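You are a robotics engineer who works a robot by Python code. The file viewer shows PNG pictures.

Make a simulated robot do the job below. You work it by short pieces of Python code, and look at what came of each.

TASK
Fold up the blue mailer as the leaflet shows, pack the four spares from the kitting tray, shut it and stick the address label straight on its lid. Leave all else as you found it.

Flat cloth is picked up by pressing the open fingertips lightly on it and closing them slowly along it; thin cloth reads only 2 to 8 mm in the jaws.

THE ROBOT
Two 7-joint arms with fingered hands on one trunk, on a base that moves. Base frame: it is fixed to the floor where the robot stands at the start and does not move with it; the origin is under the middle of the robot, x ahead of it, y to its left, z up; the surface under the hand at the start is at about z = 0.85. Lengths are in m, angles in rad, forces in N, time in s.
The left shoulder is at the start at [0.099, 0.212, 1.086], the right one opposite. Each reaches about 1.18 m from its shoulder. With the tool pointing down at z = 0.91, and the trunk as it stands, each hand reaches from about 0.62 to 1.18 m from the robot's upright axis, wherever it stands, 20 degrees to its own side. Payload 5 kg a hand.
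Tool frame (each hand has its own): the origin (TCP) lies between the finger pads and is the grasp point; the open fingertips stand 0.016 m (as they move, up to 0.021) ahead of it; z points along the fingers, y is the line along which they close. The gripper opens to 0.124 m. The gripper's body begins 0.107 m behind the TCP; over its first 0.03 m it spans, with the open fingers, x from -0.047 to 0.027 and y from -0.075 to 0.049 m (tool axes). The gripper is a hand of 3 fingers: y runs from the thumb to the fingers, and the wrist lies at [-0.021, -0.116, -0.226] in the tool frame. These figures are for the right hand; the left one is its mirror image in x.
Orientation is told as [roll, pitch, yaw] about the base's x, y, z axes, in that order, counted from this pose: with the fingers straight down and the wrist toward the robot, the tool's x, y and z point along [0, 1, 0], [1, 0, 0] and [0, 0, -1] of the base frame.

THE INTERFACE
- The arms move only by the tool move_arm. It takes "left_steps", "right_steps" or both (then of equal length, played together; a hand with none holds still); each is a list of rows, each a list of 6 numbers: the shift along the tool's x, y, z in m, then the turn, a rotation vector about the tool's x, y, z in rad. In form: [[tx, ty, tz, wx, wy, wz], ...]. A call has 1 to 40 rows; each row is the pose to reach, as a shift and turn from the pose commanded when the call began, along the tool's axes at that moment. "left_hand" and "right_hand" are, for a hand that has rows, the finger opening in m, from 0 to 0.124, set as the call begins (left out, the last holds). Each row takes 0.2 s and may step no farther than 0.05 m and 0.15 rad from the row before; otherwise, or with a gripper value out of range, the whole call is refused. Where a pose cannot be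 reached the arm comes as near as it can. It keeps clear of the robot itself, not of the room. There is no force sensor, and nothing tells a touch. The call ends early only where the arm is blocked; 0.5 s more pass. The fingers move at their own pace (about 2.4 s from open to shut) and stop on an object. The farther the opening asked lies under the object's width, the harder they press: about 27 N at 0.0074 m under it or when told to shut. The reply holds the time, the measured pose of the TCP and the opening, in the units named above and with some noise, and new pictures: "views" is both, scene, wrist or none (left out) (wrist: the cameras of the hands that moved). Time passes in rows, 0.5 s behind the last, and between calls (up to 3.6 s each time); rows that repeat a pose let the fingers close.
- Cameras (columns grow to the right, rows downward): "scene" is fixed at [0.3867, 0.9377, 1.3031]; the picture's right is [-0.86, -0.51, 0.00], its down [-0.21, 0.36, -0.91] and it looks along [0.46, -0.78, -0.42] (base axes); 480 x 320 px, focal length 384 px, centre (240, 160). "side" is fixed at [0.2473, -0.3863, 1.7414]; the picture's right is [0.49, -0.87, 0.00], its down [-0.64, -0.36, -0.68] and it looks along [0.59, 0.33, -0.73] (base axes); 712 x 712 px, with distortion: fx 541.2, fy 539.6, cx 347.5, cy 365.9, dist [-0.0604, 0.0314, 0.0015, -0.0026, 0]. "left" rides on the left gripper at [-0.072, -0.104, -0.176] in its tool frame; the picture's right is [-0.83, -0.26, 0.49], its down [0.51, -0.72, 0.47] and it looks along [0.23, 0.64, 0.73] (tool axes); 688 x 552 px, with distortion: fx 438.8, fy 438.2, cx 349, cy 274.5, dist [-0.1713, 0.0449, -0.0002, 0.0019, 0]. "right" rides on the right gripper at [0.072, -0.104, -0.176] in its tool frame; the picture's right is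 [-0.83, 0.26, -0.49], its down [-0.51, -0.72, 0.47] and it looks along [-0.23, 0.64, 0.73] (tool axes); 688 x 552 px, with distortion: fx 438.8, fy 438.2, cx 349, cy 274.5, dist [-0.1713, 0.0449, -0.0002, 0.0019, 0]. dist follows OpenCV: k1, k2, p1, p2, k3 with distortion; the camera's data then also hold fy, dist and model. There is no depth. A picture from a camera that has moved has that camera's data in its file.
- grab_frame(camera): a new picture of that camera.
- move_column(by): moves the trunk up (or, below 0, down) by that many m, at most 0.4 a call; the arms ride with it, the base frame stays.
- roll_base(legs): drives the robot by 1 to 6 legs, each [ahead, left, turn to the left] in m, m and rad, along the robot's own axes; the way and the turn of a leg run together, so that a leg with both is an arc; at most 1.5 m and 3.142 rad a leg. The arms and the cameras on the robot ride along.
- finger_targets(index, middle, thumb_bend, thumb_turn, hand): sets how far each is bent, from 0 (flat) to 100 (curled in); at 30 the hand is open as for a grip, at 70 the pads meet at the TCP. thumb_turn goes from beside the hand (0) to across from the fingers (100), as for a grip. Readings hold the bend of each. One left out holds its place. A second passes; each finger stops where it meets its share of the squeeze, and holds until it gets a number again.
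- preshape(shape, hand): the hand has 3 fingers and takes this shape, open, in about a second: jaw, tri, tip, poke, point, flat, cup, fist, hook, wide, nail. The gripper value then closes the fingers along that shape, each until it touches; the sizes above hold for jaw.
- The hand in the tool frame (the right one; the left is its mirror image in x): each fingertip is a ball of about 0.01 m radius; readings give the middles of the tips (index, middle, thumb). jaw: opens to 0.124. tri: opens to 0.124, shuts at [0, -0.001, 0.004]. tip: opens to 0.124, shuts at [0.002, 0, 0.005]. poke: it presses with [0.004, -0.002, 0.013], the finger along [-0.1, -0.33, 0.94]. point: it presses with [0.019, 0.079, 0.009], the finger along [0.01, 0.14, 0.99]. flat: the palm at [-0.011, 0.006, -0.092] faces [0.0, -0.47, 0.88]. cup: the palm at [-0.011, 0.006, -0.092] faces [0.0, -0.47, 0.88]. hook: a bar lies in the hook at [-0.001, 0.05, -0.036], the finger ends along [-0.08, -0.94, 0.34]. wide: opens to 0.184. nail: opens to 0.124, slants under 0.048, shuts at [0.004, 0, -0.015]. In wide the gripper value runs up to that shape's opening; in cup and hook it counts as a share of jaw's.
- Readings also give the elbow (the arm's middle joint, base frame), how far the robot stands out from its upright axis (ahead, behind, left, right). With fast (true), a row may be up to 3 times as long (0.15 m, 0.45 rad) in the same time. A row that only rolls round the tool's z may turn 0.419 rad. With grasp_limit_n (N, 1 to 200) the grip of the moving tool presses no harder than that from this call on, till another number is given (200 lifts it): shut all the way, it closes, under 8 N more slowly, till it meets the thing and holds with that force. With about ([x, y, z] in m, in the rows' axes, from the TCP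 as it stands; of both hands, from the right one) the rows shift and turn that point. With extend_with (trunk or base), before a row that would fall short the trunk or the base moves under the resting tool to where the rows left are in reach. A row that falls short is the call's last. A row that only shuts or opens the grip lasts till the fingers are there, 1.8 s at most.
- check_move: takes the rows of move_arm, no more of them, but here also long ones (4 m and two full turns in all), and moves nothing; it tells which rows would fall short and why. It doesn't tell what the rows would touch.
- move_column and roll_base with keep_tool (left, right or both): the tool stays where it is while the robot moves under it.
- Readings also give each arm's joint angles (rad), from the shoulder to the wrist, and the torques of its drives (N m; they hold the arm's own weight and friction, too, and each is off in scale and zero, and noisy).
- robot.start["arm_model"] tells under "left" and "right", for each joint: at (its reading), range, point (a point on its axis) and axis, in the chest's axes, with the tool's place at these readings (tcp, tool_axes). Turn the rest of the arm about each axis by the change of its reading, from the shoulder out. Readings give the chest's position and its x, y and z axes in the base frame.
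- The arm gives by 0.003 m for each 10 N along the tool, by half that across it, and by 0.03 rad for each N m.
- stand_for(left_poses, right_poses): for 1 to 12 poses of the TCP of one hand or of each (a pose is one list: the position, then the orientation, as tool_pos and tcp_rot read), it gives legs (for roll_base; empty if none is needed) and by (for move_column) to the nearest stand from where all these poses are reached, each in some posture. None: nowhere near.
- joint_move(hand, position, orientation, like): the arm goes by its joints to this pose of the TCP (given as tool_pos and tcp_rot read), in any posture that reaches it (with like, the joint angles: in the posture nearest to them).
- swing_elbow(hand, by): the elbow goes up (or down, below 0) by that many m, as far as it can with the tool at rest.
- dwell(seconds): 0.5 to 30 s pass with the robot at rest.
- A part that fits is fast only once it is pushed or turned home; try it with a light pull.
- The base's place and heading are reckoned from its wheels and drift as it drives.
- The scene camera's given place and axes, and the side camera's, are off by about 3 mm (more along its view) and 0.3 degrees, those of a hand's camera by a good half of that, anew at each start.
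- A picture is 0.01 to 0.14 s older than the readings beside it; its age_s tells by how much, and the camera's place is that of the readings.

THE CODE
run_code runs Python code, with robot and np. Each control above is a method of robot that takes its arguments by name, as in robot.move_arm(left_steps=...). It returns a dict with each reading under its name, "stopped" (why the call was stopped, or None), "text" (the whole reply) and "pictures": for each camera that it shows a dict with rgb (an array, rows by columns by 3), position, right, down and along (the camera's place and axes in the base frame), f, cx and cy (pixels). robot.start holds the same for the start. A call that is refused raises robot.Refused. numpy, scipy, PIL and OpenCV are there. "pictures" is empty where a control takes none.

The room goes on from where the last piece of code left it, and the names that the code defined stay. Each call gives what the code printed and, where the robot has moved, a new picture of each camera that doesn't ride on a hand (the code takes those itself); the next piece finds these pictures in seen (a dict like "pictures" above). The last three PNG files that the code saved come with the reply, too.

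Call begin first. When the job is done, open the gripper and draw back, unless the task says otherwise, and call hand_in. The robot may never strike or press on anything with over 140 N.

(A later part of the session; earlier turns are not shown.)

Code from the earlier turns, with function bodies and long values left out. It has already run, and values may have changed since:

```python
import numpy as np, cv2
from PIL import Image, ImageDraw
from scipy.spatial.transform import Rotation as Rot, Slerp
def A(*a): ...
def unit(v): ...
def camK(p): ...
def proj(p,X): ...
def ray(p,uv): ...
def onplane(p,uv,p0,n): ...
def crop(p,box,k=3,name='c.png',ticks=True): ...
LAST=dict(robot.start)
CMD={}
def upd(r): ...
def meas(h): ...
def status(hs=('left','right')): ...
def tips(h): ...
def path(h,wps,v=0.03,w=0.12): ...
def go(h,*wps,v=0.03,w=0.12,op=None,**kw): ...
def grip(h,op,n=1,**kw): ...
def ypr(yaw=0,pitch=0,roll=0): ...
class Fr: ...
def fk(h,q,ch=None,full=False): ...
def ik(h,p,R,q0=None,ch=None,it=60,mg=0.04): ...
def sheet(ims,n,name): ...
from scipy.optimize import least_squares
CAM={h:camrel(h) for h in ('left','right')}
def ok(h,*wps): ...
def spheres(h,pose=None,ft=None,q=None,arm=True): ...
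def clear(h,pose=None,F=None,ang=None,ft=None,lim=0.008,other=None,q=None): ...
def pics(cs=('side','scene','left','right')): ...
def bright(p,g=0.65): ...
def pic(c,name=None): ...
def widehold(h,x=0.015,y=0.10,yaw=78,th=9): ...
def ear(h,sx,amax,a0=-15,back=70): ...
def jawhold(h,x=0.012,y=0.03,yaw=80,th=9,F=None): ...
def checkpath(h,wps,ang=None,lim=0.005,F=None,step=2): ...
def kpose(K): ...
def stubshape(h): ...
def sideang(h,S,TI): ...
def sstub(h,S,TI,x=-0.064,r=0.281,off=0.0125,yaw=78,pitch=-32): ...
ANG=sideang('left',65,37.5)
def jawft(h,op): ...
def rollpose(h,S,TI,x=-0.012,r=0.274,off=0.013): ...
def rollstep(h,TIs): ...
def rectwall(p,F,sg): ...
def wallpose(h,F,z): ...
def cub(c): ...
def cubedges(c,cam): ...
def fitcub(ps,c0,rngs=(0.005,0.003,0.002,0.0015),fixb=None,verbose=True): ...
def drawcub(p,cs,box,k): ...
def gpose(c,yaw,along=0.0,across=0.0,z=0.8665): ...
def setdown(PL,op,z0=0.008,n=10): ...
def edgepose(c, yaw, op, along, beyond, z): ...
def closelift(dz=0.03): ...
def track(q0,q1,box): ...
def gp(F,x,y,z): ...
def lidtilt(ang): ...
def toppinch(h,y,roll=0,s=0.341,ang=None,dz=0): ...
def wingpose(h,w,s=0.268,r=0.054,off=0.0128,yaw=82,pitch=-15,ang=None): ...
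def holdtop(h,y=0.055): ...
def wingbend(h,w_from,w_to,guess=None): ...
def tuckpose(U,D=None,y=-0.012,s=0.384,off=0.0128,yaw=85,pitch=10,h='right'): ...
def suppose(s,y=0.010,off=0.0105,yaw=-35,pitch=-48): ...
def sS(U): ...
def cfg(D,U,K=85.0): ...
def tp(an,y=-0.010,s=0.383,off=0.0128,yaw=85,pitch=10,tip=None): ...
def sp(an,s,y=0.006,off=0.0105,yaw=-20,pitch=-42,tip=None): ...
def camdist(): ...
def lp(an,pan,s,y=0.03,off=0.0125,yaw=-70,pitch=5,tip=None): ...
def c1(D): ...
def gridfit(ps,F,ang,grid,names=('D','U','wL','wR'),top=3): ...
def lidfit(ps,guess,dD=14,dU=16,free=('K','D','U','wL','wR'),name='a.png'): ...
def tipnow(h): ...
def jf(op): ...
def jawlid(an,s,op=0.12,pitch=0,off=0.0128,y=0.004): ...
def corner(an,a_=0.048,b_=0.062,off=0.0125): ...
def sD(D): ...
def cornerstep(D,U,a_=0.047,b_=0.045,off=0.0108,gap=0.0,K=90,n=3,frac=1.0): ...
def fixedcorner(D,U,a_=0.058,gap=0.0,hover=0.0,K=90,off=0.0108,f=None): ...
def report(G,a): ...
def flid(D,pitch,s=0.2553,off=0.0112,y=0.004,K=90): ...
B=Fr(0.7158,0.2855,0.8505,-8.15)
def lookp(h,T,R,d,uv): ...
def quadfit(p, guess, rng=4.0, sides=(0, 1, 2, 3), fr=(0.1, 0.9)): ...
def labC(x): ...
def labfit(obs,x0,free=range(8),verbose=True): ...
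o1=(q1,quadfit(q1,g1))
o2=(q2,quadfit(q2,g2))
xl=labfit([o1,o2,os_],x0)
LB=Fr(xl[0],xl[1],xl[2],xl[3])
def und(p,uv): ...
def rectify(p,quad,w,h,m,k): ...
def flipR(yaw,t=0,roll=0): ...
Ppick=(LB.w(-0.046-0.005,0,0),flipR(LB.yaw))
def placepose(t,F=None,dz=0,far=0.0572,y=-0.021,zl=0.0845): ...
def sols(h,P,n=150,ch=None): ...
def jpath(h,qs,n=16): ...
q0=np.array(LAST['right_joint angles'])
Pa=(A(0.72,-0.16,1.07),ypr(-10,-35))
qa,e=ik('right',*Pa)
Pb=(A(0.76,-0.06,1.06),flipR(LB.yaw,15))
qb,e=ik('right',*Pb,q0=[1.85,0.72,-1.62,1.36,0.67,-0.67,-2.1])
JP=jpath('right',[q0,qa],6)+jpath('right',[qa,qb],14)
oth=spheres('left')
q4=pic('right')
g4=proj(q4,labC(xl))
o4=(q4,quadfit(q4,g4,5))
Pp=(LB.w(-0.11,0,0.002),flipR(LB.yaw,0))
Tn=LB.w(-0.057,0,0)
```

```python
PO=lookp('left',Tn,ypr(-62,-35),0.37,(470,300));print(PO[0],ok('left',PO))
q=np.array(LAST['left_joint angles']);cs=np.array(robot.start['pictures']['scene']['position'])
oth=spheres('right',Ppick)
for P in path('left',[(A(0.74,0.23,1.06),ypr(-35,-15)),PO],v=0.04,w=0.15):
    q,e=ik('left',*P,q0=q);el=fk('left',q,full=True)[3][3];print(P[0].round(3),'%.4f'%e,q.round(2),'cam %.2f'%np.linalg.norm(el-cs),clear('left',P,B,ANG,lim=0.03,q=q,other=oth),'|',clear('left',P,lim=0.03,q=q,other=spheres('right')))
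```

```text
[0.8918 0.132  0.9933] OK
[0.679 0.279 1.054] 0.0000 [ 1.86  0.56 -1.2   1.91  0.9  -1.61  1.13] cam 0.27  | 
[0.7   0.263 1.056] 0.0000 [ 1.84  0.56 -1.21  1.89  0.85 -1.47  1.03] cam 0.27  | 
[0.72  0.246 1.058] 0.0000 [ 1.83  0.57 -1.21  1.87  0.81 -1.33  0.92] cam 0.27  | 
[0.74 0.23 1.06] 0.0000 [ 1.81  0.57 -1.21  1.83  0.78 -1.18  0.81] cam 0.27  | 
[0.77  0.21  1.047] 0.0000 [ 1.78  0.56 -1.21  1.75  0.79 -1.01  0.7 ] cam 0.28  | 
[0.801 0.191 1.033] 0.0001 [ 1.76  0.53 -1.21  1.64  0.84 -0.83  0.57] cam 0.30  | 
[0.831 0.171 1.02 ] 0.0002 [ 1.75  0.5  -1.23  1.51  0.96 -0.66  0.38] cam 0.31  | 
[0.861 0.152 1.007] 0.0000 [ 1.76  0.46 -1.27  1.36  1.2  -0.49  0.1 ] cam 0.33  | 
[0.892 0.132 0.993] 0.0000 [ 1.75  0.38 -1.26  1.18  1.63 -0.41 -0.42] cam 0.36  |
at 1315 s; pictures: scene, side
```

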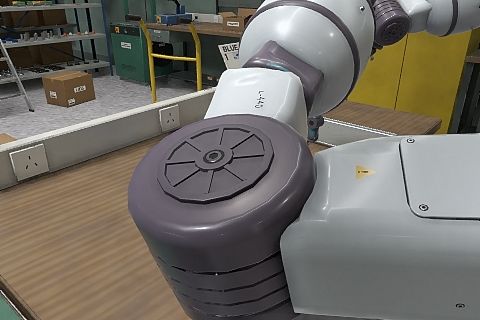

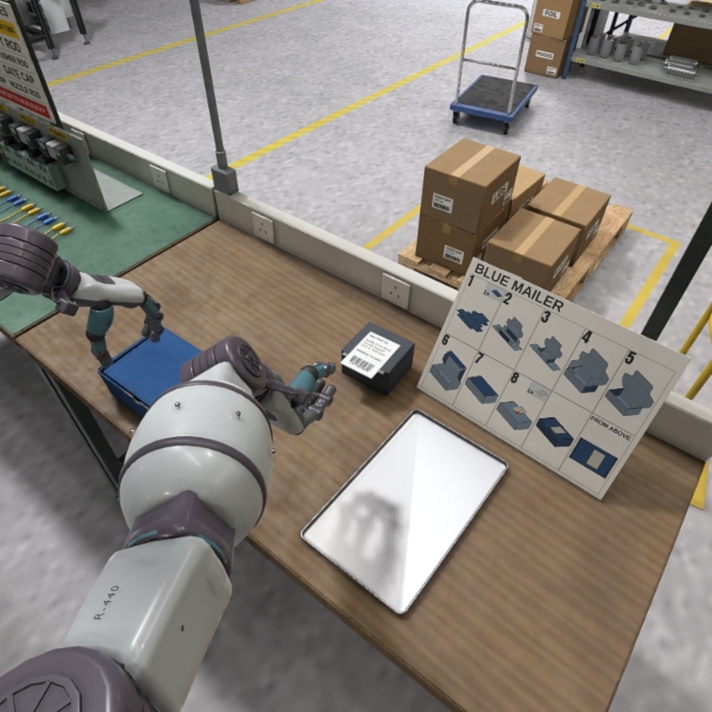

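```python
go('left',(A(0.74,0.23,1.06),ypr(-35,-15)),PO,v=0.03,w=0.12);print(camdist())
Pp=(LB.w(-0.10,0,0.003),flipR(LB.yaw,0))
go('right',(LB.w(-0.14,0,0.04),flipR(LB.yaw,3)),v=0.03)
go('right',Pp,v=0.015,op=0.016)
upd(robot.dwell(seconds=1.0));status()
ps=pics()
def labov(p,x,box=None,k=1.3,hand=None):
    box=box or (0,0,p['rgb'].shape[1],p['rgb'].shape[0]);im=crop(bright(p,0.8),box,k,None);d=ImageDraw.Draw(im,'RGBA')
    C=labC(x);Q=np.concatenate([np.linspace(C[i],C[(i+1)%4],12) for i in range(4)]);uv=(proj(p,Q)-A(*box[:2])+.5)*k
    for u in uv: d.ellipse([u[0]-1.2,u[1]-1.2,u[0]+1.2,u[1]+1.2],fill=(255,0,0,255))
    for h in hand or ():
        K,_,Rc,c=camK(p)
        for t in tips(h):
            u=(proj(p,t)-A(*box[:2])+.5)*k;r=0.0098/np.linalg.norm(t-c)*K[0,0]*k;d.ellipse([u[0]-r,u[1]-r,u[0]+r,u[1]+r],outline=(0,255,0,200))
    return im
def around(p,P,w,h):
    c=proj(p,P);H,W=p['rgb'].shape[:2];x0=int(np.clip(c[0]-w/2,0,W-w));y0=int(np.clip(c[1]-h/2,0,H-h));return (x0,y0,x0+w,y0+h)
sheet([labov(ps[i],xl,around(ps[i],Tn,300,300),3,['right']) for i in (2,3)],2,'a.png')
print(LB.l(tips('right'))*1000)
```

```text
left p [0.8919 0.1321 0.9926] rpy [  0.1 -35.  -62.2] err mm [ 0.1  0.1 -0.7] deg [ 0.  -0.1 -0.1] op 0.0756 bend [45.0, 46.0, 46.0, 100.0] q [ 1.72  0.37 -1.2   1.17  1.59 -0.44 -0.43]
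0.296
right p [ 0.8255 -0.0259  0.9644] rpy [   5.6   86.9 -179.7] err mm [ 0.2  1.1 -0.5] deg [-0.3  0.1  0. ] op 0.022 bend [64.0, 64.0, 63.0, 100.0] q [ 2.23  0.81 -2.1   1.68  0.69 -0.68 -1.78]
right p [ 0.866  -0.031   0.9257] rpy [100.3  89.9 -85. ] err mm [ 0.8 -0.3 -2.2] deg [-0.1 -0.   0. ] op 0.0149 bend [65.0, 65.0, 65.0, 100.0] q [ 2.12  0.75 -2.05  1.53  0.57 -0.6  -1.72]
left p [0.8919 0.1325 0.9923] rpy [  0.1 -35.  -62.2] err mm [ 0.1  0.5 -1. ] deg [ 0.  -0.1 -0.1] op 0.0757 bend [45.0, 45.0, 46.0, 100.0] q [ 1.73  0.37 -1.21  1.18  1.6  -0.43 -0.42]
right p [ 0.8663 -0.0308  0.9252] rpy [  79.    89.8 -106.3] err mm [ 1.1 -0.1 -2.7] deg [-0.2  0.   0. ] op 0.015 bend [65.0, 65.0, 65.0, 100.0] q [ 2.12  0.75 -2.06  1.53  0.57 -0.6  -1.72]
[[-93.8762  -8.4464 -18.7507]
 [-93.0912  16.0553 -18.3183]
 [-95.1615   0.6573  19.3252]]
at 1323 s; pictures: scene, side, a.png
```

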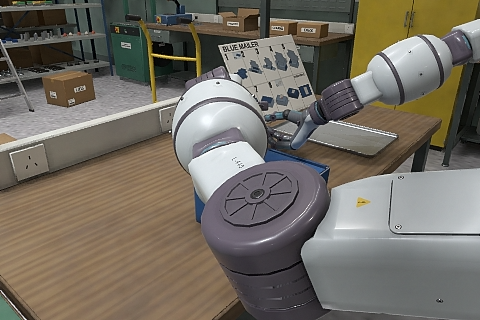

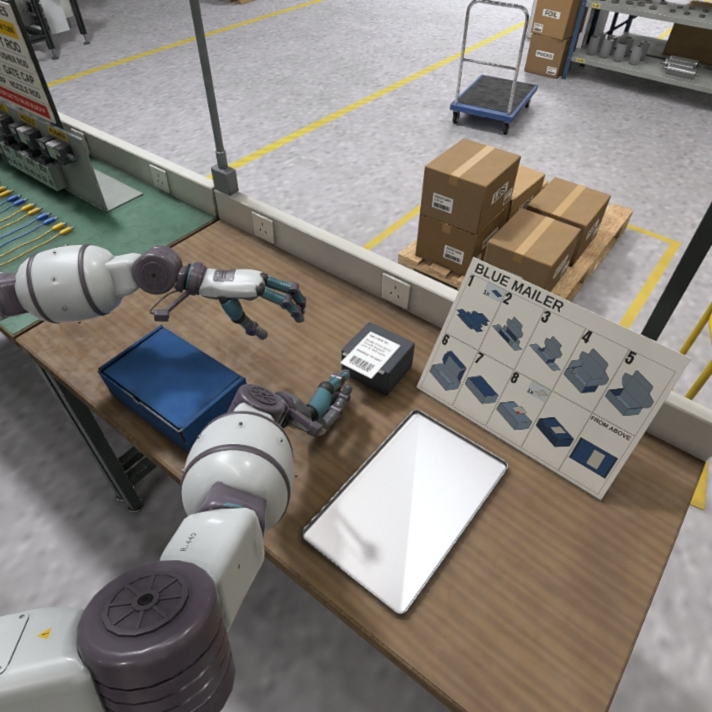

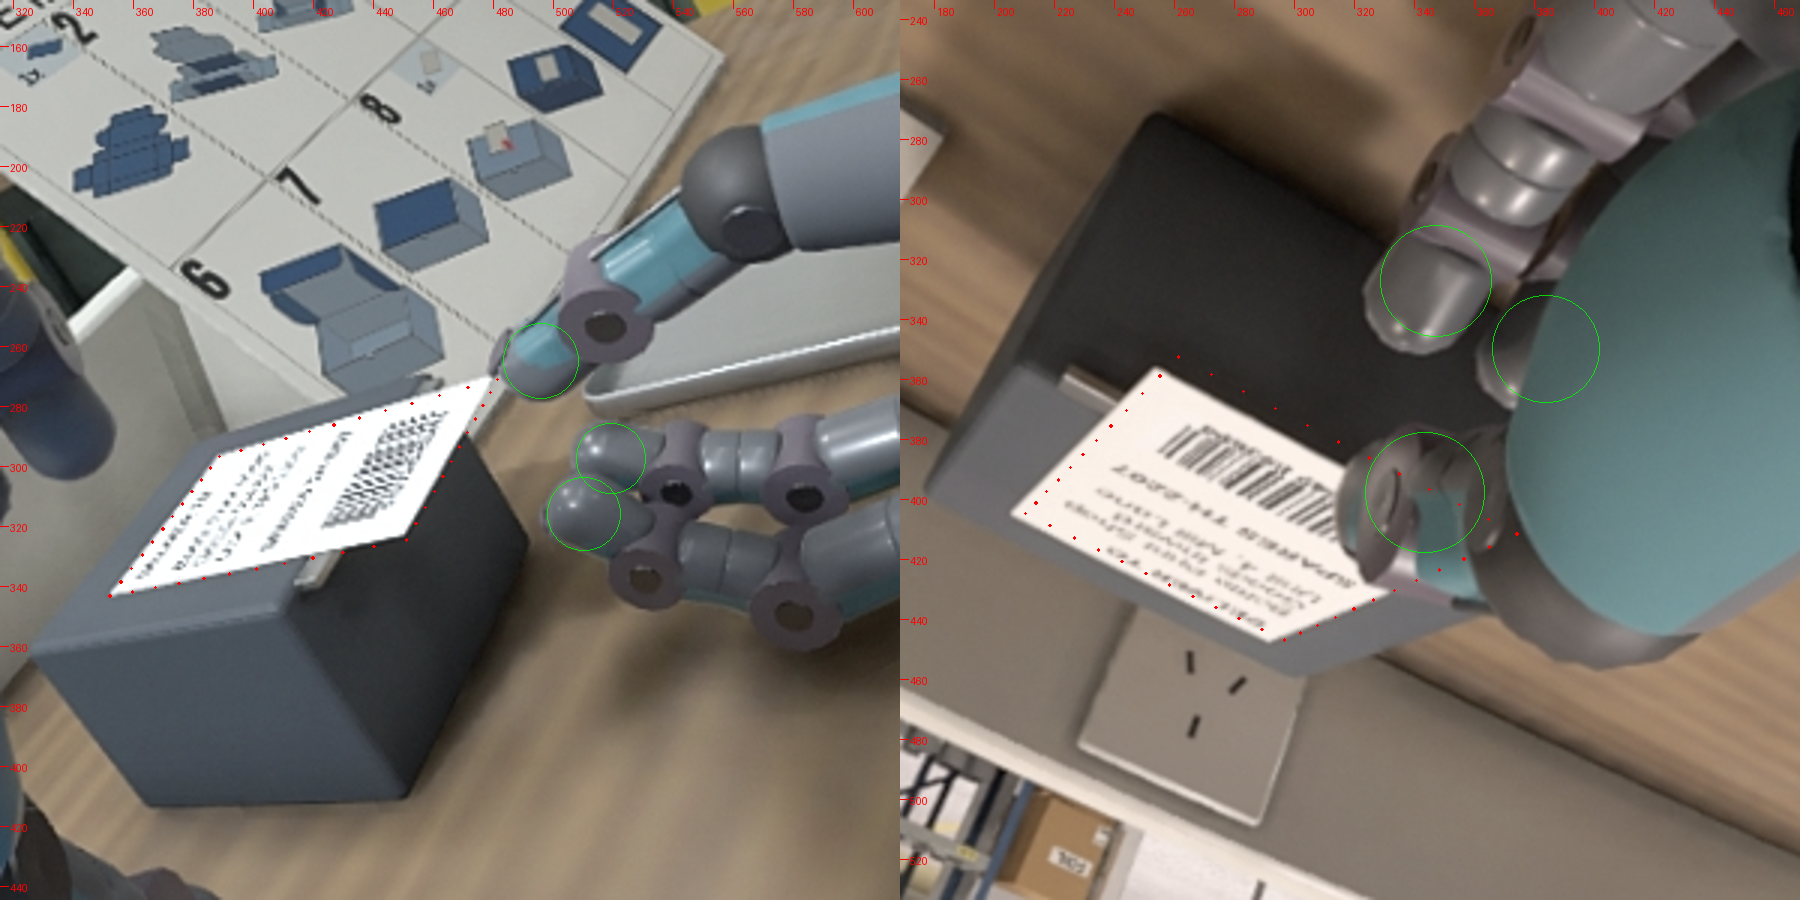

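```python
q5=ps[3];l5=ps[2]
g5=proj(q5,labC(xl))+A(-5,3);o5=(q5,quadfit(q5,g5,6));
o5[1][2]=o5[1][2][:9];o5[1][3]=o5[1][3][-6:]
gl=proj(l5,labC(xl));ol=(l5,quadfit(l5,gl,5))
os2=(ps[0],quadfit(ps[0],proj(ps[0],labC(xl))+A(1,-1.5),3))
print([[len(e) for e in o[1]] for o in (o5,ol,os2)])
def corrc(p,c):
    q=dict(p);K,d,Rc,pos=camK(p);Rn=Rot.from_rotvec(np.radians(c[3:6])).as_matrix().T@Rc
    q['position']=pos+Rc.T@(np.array(c[:3])/1000);q['right'],q['down'],q['along']=Rn;return q
OB=[('right',o1),('right',o2),('right',o4),('right',o5),('left',ol),('side',os2)]
CI={'right':0,'left':1,'side':2}
def res(y):
    x=xl.copy();x[:3]+=y[:3]/1000;x[3:6]+=y[3:6];x[6:]+=y[6:8]/1000;C=labC(x);r=[]
    for j,(c,(p,Es)) in enumerate(OB):
        cc=y[8+6*CI[c]:14+6*CI[c]].copy();cc[:6]+=y[26+6*j:32+6*j];p2=corrc(p,cc)
        for i,pts in enumerate(Es):
            if len(pts)==0: continue
            cpos,v=ray(p2,pts);n=unit(np.cross(C[i]-cpos,C[(i+1)%4]-cpos));r.append(v@n*p['f']/0.8)
    r.append(y[8:26]/np.array(([1.7]*3+[0.17]*3)*2+[3,3,4,.3,.3,.3]));r.append(y[26:]/np.array(([0.5]*3+[0.08]*3)*len(OB)))
    return np.concatenate(r)
s=least_squares(res,np.zeros(26+6*len(OB)),loss='soft_l1');y=s.x
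cov=np.linalg.inv(s.jac.T@s.jac);print(y[:8].round(2),np.sqrt(np.diag(cov))[:8].round(2));print(y[8:26].reshape(3,6).round(2))
xl3=xl.copy();xl3[:3]+=y[:3]/1000;xl3[3:6]+=y[3:6];xl3[6:]+=y[6:8]/1000;print(xl3,labC(xl3))
CC={c:y[8+6*i:14+6*i] for c,i in CI.items()}
sheet([labov(corrc(ps[i],CC[c]),xl3,around(ps[i],Tn,300,300),3,['right']) for i,c in ((2,'left'),(3,'right'))],2,'a.png')
```

```text
[[17, 17, 9, 6], [17, 17, 17, 17], [17, 17, 17, 17]]
[ 1.12 -1.09  1.03 -0.14  0.54  0.12  1.1   0.57] [1.17 0.47 0.92 0.17 0.16 0.2  0.66 0.37]
[[ 2.38 -2.35 -1.21 -0.26 -0.08 -0.16]
 [-0.06  0.1   1.24  0.03 -0.03  0.07]
 [ 0.26  0.12  1.65 -0.16  0.03  0.04]]
[ 0.9659 -0.0411  0.9259 -5.4725 -0.3101  0.0424  0.1154  0.0769] [[ 1.0269 -0.0083  0.9262]
 [ 1.0196 -0.0849  0.9262]
 [ 0.9048 -0.0739  0.9256]
 [ 0.9121  0.0027  0.9256]]
at 1323 s; pictures: a.png
```

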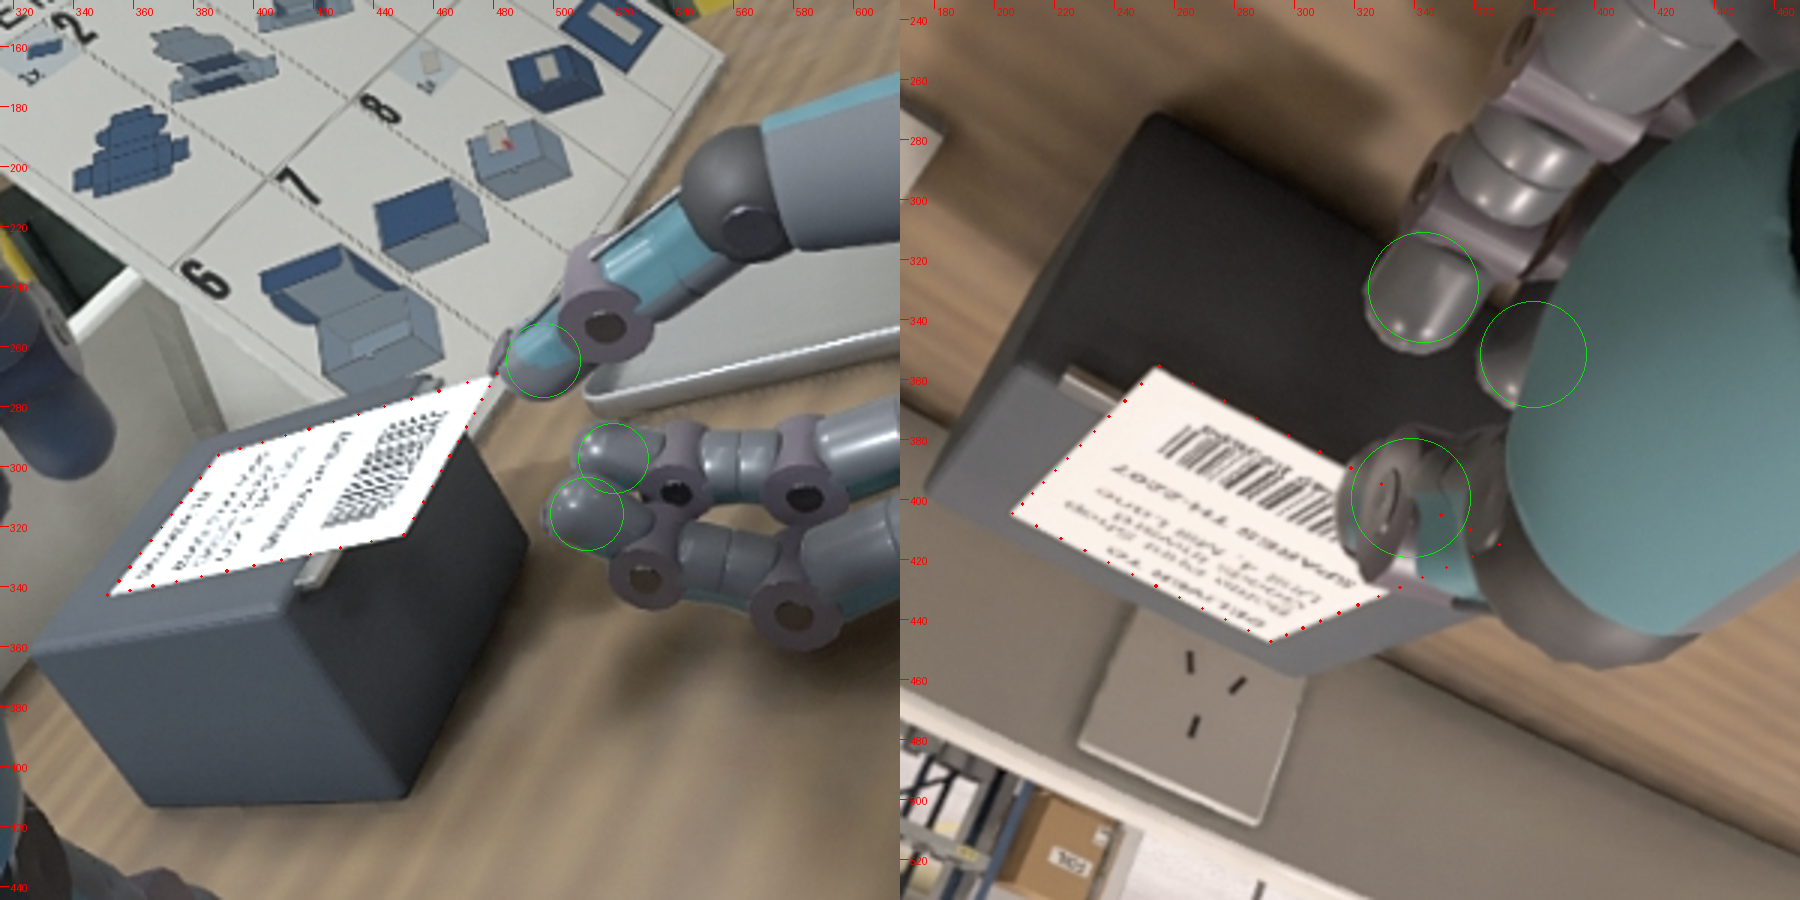

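```python
LB=Fr(xl3[0],xl3[1],xl3[2],xl3[3])
def servo(h,P,R,n=2,v=0.008,tol=0.0005):
    for k in range(n):
        ms=[]
        for i in range(2): upd(robot.dwell(seconds=0.5));ms.append(meas(h))
        p=np.mean([m[0] for m in ms],0);w=np.mean([Rot.from_matrix(R@m[1].T).as_rotvec() for m in ms],0);e=P-p
        print('servo err mm',(e*1000).round(1),'deg',np.degrees(w).round(2))
        if np.linalg.norm(e)<tol and np.linalg.norm(w)<0.003: break
        go(h,(CMD[h][0]+e,Rot.from_rotvec(w).as_matrix()@CMD[h][1]),v=v,quiet=True)
Rk=flipR(LB.yaw,0)
off=CMD['right'][0]-meas('right')[0]
go('right',(LB.w(-0.075,0,0.0003)+off,Rk),v=0.01)
go('right',(LB.w(-0.053,0,0.0003)+off,Rk),v=0.006)
servo('right',LB.w(-0.0515,0,0.0003),Rk,2)
print(LB.l(tips('right'))*1000);status()
ps=pics()
sheet([labov(corrc(ps[i],CC[c]),xl3,around(ps[i],Tn,220,220),4,['right']) for i,c in ((2,'left'),(3,'right'))],2,'a.png')
```

```text
right p [ 0.8902 -0.033   0.9278] rpy [  78.2   90.  -107. ] err mm [ 0.1  0.8 -1.1] deg [-0.   0.   0.3] op 0.015 bend [65.0, 65.0, 65.0, 100.0] q [ 2.12  0.7  -2.06  1.44  0.62 -0.56 -1.76]
right p [ 0.9124 -0.0352  0.9273] rpy [  74.3   90.  -110.9] err mm [ 0.4  0.7 -1.6] deg [-0.   0.   0.2] op 0.015 bend [65.0, 65.0, 65.0, 100.0] q [ 2.11  0.66 -2.07  1.37  0.67 -0.53 -1.79]
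servo err mm [ 2.1 -1.6 -1.9] deg [ 0.04 -0.01 -0.21]
servo err mm [ 0.5  0.2 -0. ] deg [ 0.07 -0.02  0.31]
[[-44.6839  -8.8701 -17.1821]
 [-44.058   15.6359 -16.7261]
 [-46.0472   0.1889  20.9017]]
left p [0.8919 0.1324 0.9924] rpy [  0.1 -35.  -62.2] err mm [ 0.1  0.4 -0.9] deg [ 0.  -0.1 -0.1] op 0.0757 bend [45.0, 45.0, 46.0, 100.0] q [ 1.73  0.37 -1.21  1.18  1.6  -0.43 -0.42]
right p [ 0.9163 -0.0368  0.9278] rpy [ 89.1  89.9 -96. ] err mm [1.7 0.5 0.8] deg [-0.2  0.   0.3] op 0.015 bend [65.0, 65.0, 65.0, 100.0] q [ 2.11  0.66 -2.07  1.36  0.68 -0.52 -1.8 ]
at 1328 s; pictures: scene, side, a.png
```

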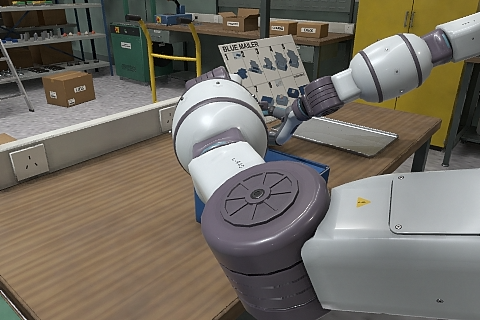

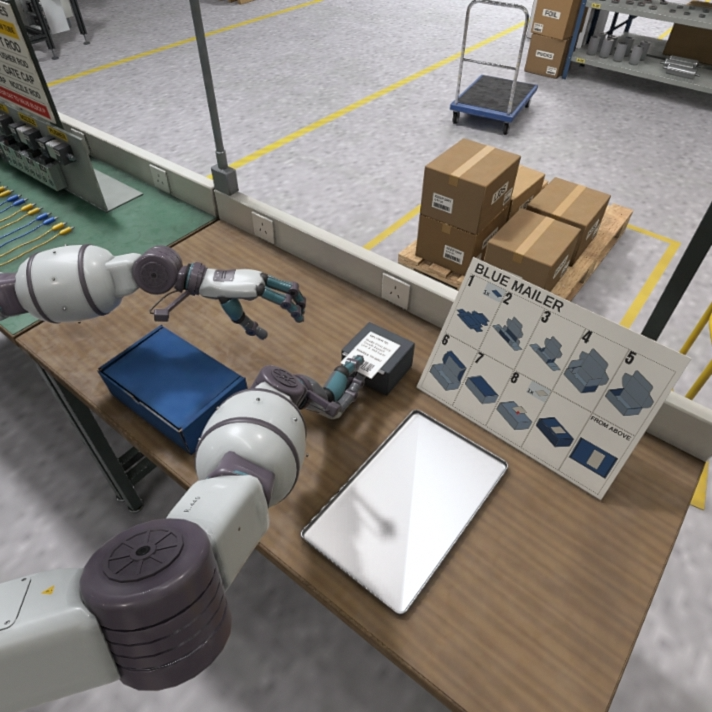

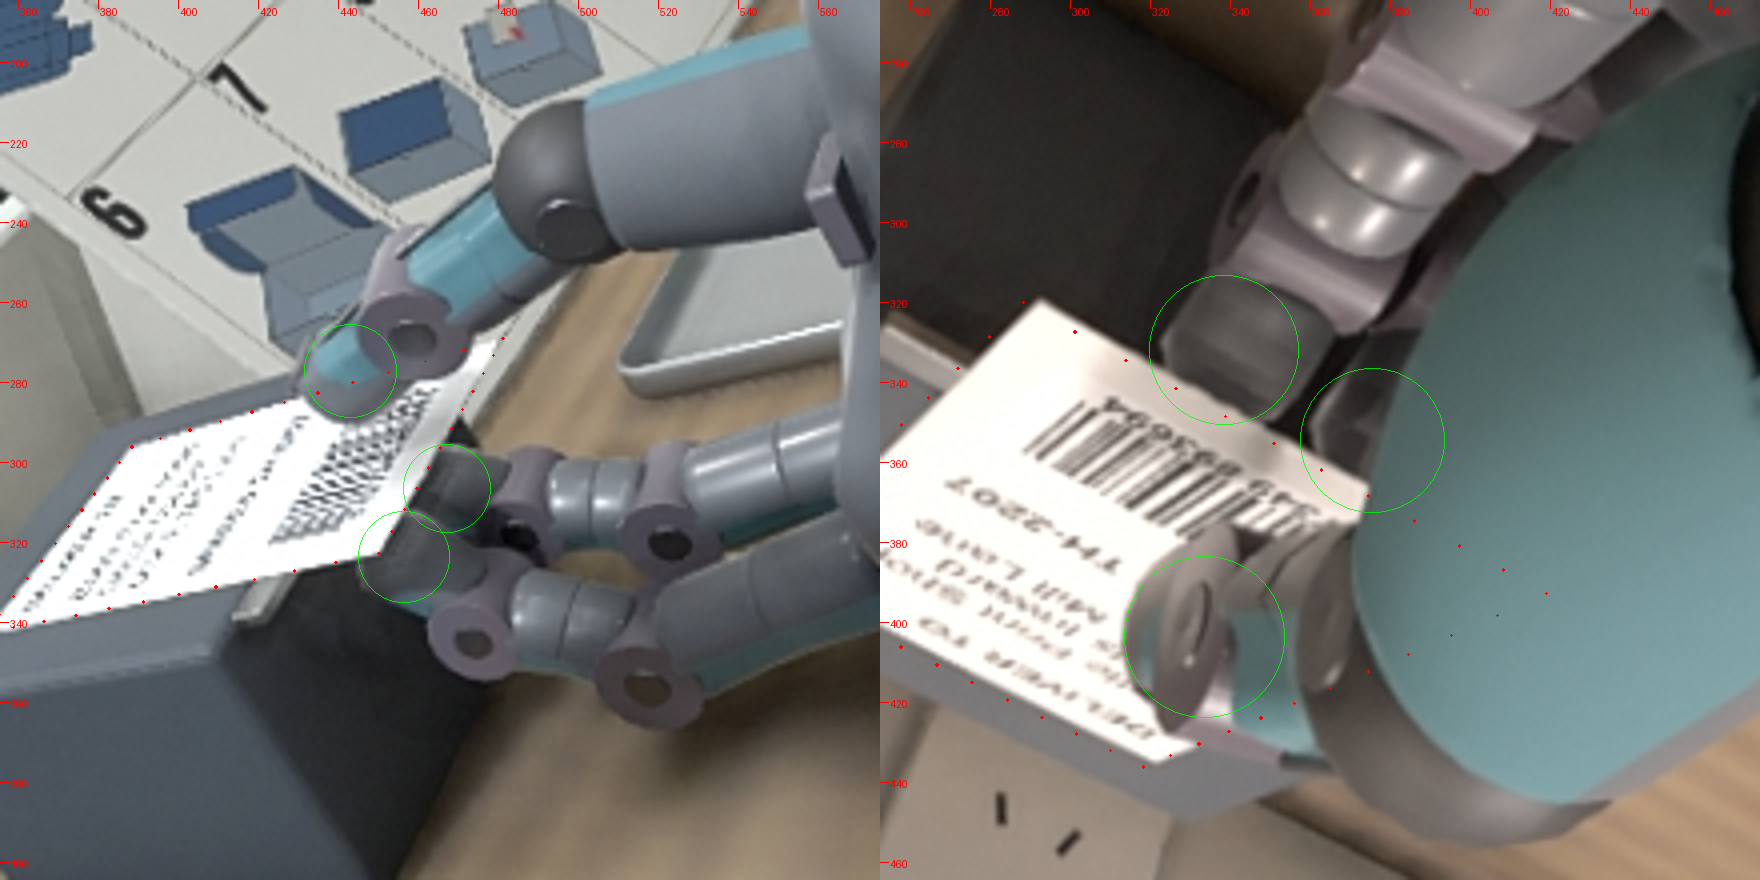

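```python
P,R=CMD['right'];go('right',(P+LB.R@A(-0.0015,0,-0.0005),R),v=0.005,quiet=True)
upd(robot.dwell(seconds=0.5));print(LB.l(tips('right'))*1000)
pre=pics()
grip('right',0.0,4,grasp_limit_n=12)
upd(robot.dwell(seconds=1.0));status(['right']);print(LB.l(tips('right'))*1000);print(np.array(LAST['right_fingertips']))
ps=pics()
sheet([labov(corrc(ps[i],CC[c]),xl3,around(ps[i],LB.w(-0.03,0,0),260,260),3.4,['right']) for i,c in ((2,'left'),(3,'right'))],2,'a.png')
```

```text
[[-46.3798  -9.2408 -19.7839]
 [-45.7047  15.2638 -19.3274]
 [-47.7131  -0.1803  18.3006]]
right p [ 0.9147 -0.037   0.9253] rpy [  83.7   89.9 -101.5] err mm [ 1.6  0.2 -1.2] deg [-0.2  0.1  0.1] op 0.0 bend [70.0, 70.0, 71.0, 100.0] q [ 2.11  0.66 -2.07  1.36  0.67 -0.52 -1.79]
right p [ 0.9146 -0.037   0.9252] rpy [  80.    89.9 -105.1] err mm [ 1.5  0.2 -1.3] deg [-0.2  0.1  0.2] op 0.0 bend [70.0, 70.0, 71.0, 100.0] q [ 2.11  0.66 -2.07  1.36  0.67 -0.52 -1.79]
[[-46.571  -10.1205  -7.6821]
 [-47.4983  14.6712  -9.9257]
 [-48.614   -0.7018   8.7019]]
[[ 0.0093  0.007   0.0048]
 [-0.0155  0.0092  0.004 ]
 [-0.0001 -0.0094  0.0028]]
at 1332 s; pictures: scene, side, a.png
```

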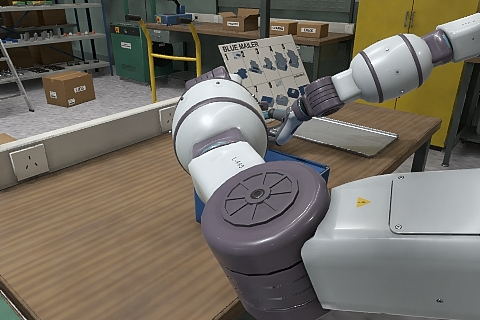

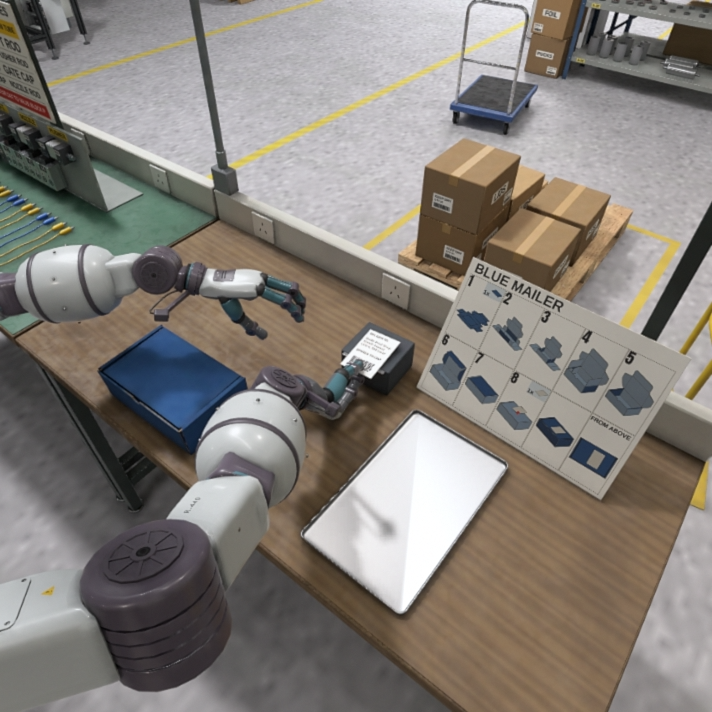

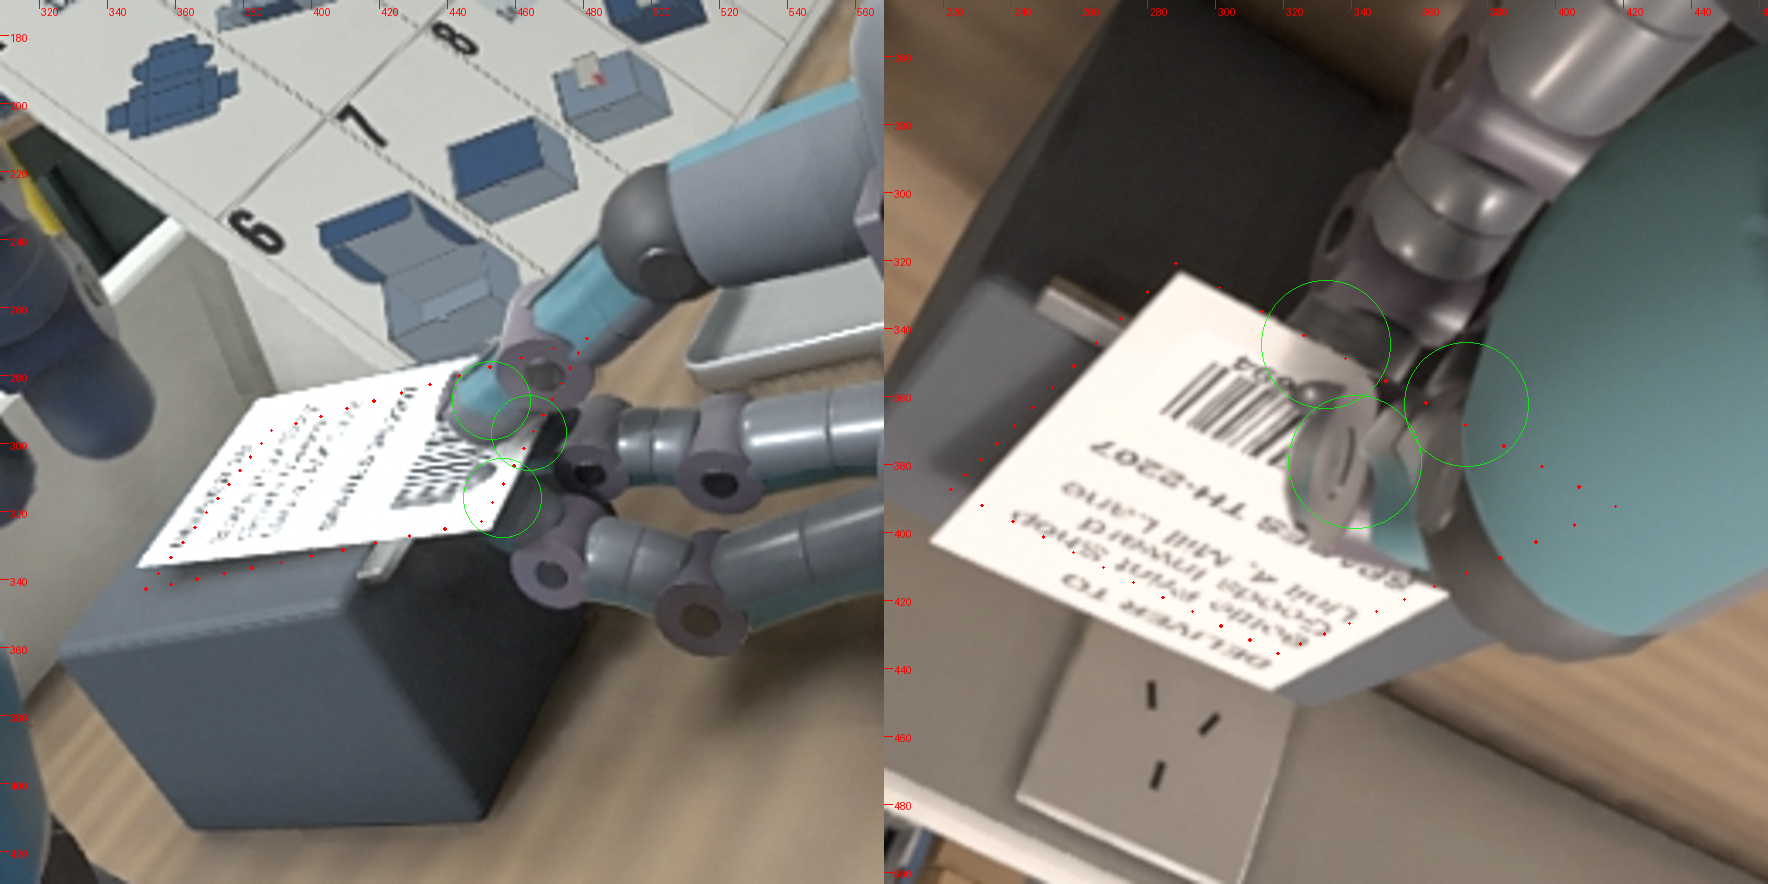

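```python
P,R=CMD['right'];go('right',(P+LB.R@A(-0.002,0,0.008),R),v=0.004,quiet=True)
go('right',(P+LB.R@A(-0.02,0,0.04),R),v=0.012)
upd(robot.dwell(seconds=0.5));ps=pics();print(np.array(LAST['right_fingertips']))
xg=xl3.copy();xg[:3]+=LB.R@A(-0.02,0,0.044);xg[4]=-4.5
sheet([labov(corrc(ps[i],CC[c]),xg,around(ps[i],xg[:3],260,260),3.4,['right']) for i,c in ((2,'left'),(3,'right'))],2,'a.png')
```

```text
right p [ 0.8931 -0.034   0.9662] rpy [  74.1   89.7 -111.2] err mm [-0.1  1.2 -0.3] deg [-0.4  0.1  0.1] op 0.0 bend [70.0, 70.0, 71.0, 100.0] q [ 2.21  0.71 -2.1   1.47  0.71 -0.57 -1.8 ]
[[ 0.0093  0.007   0.0048]
 [-0.0155  0.0092  0.004 ]
 [-0.0001 -0.0094  0.0028]]
at 1334 s; pictures: scene, side, a.png
```

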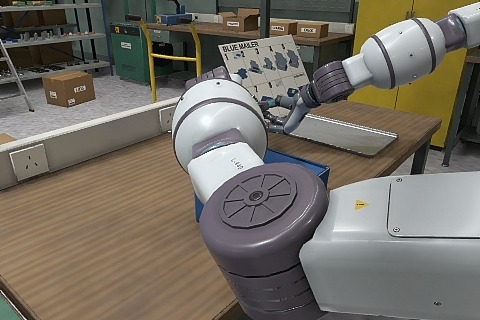

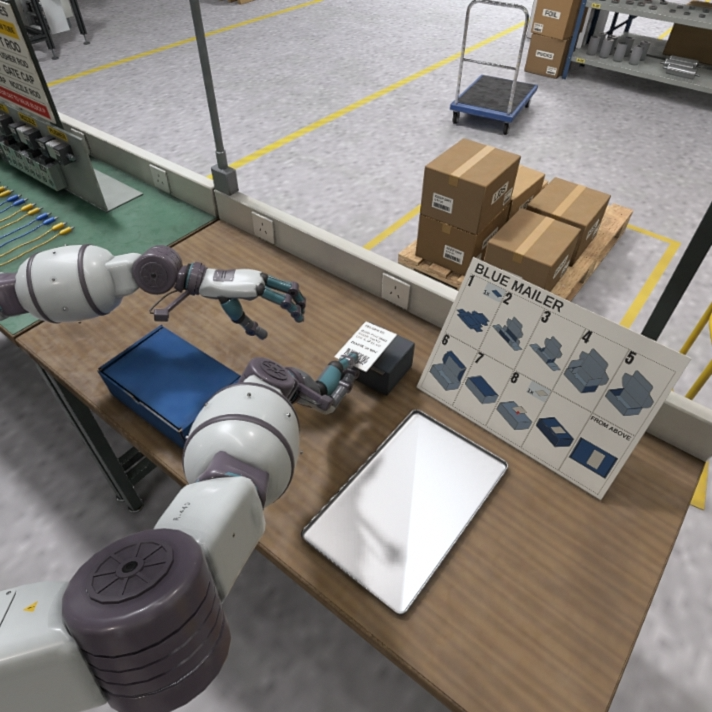

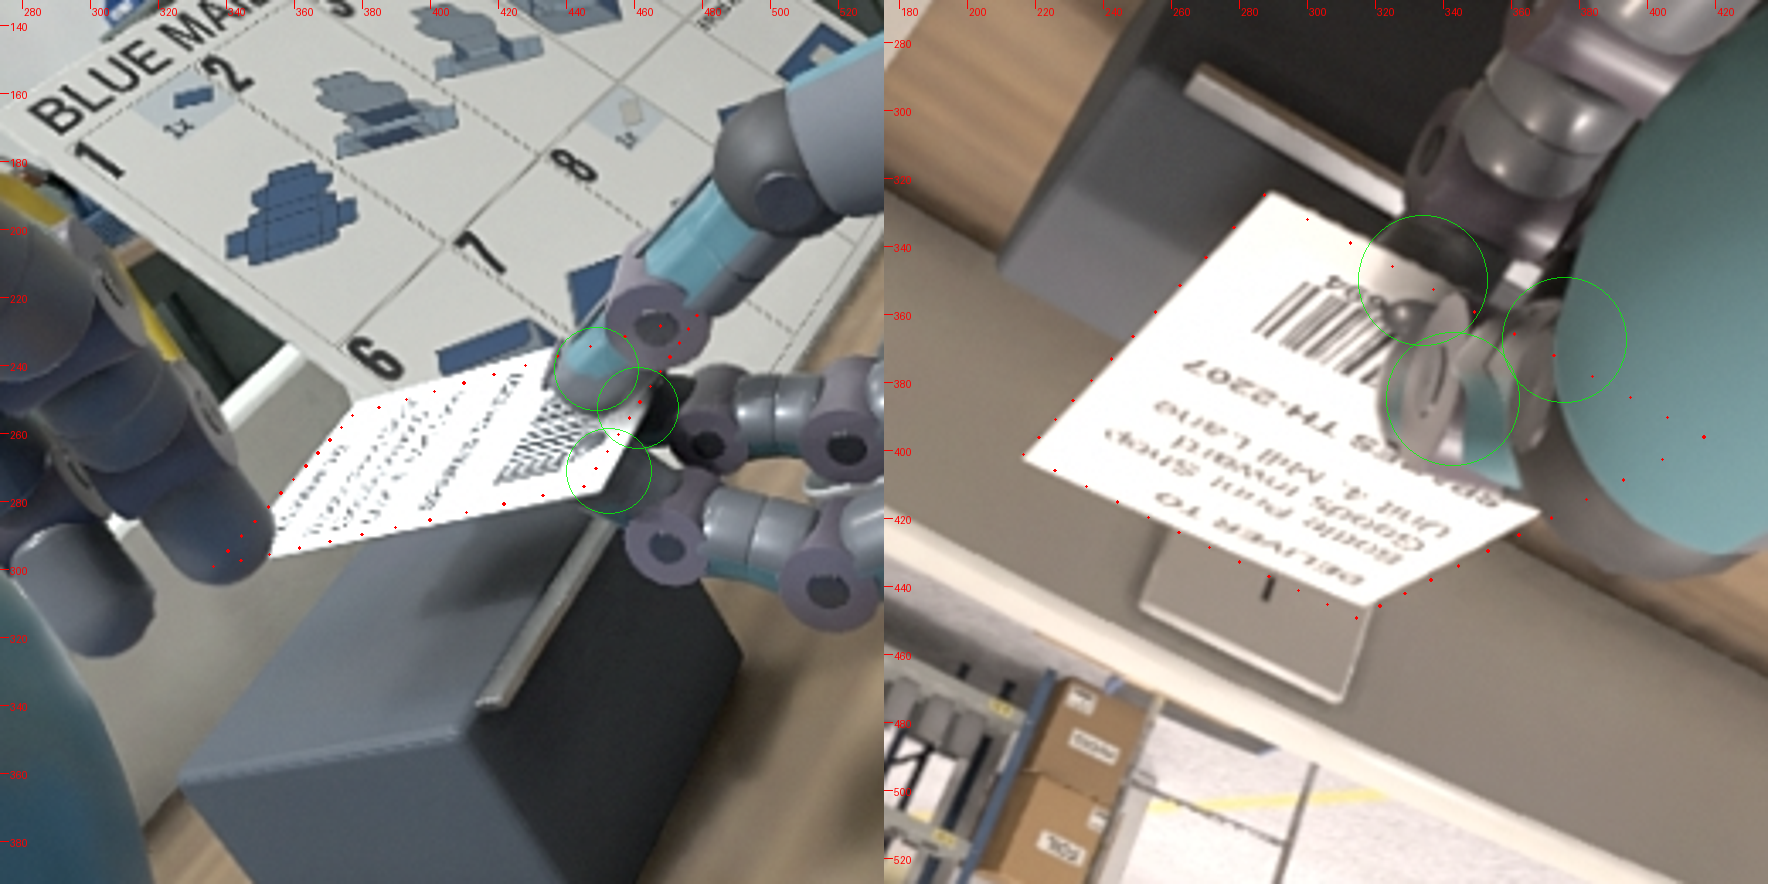

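```python
def labobs(p,x,rng=5,occl=True):
    C=labC(x);Es=quadfit(p,proj(p,C),rng,fr=(0.06,0.94))
    out=[]
    for i,pts in enumerate(Es):
        if len(pts)==0: out.append(pts);continue
        R=Rot.from_euler('ZYX',x[3:6],degrees=True).as_matrix();W=onplane(p,pts,x[:3],R[:,2]).reshape(-1,3)
        c=np.array(p['position']);P,r=p['sph'];d=W-c;L=np.linalg.norm(d,axis=1);d=d/L[:,None];keep=np.linalg.norm(P-c,axis=1)>r+0.012;P=P[keep];r=r[keep]
        t=d@(P-c).T;dd=np.sqrt(np.maximum(((P-c)**2).sum(1)-t**2,0))
        v=~((dd<r+0.002)&(t>0)&(t<L[:,None]-0.002)).any(1) if occl else np.ones(len(W),bool)
        out.append(pts[v])
    return (p,out)
def cps(ps): return [corrc(p,CC[p['hand']]) if p['hand'] in CC else p for p in ps]
def labtrack(ps,x,idx=(0,2,3),free=range(6),rs=(6,4,3)):
    q=cps(ps)
    for r in rs:
        ob=[labobs(q[i],x,r if i>1 else max(2.5,r/2)) for i in idx];x=labfit(ob,x,free,verbose=(r==rs[-1]))
    print([[len(e) for e in o[1]] for o in ob]);return x
xh=labtrack(ps,xg);xr=labtrack(ps,xh,(3,))
def intool(x,h='right'):
    p,R=meas(h);RL=Rot.from_euler('ZYX',x[3:6],degrees=True).as_matrix();return R.T@(x[:3]-p),R.T@RL
tL,RL=intool(xh);print(tL*1000,RL);print(intool(xr))
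sheet([labov(cps(ps)[i],xh,around(ps[i],xh[:3],w,w),880/w) for i,w in ((2,220),(3,220))],2,'a.png')
```

```text
label [ 0.9427 -0.0393  0.97   -5.73   -4.9686 -2.9931  0.1154  0.0769] rms px 0.42 n 146
[[17, 17, 7, 17], [10, 9, 9, 14], [17, 17, 8, 4]]
label [ 0.9425 -0.0391  0.9697 -5.5989 -5.0154 -2.9709  0.1154  0.0769] rms px 0.04 n 45
[[17, 17, 7, 4]]
[ 1.0511 -4.0376 49.6322] [[ 0.0118 -0.9987 -0.0504]
 [-0.0869  0.0492 -0.995 ]
 [ 0.9961  0.0161 -0.0862]]
(array([ 0.0008, -0.0037,  0.0494]), array([[ 0.0095, -0.9987, -0.0499],
       [-0.0877,  0.0488, -0.9949],
       [ 0.9961,  0.0138, -0.0871]]))
at 1334 s; pictures: a.png
```

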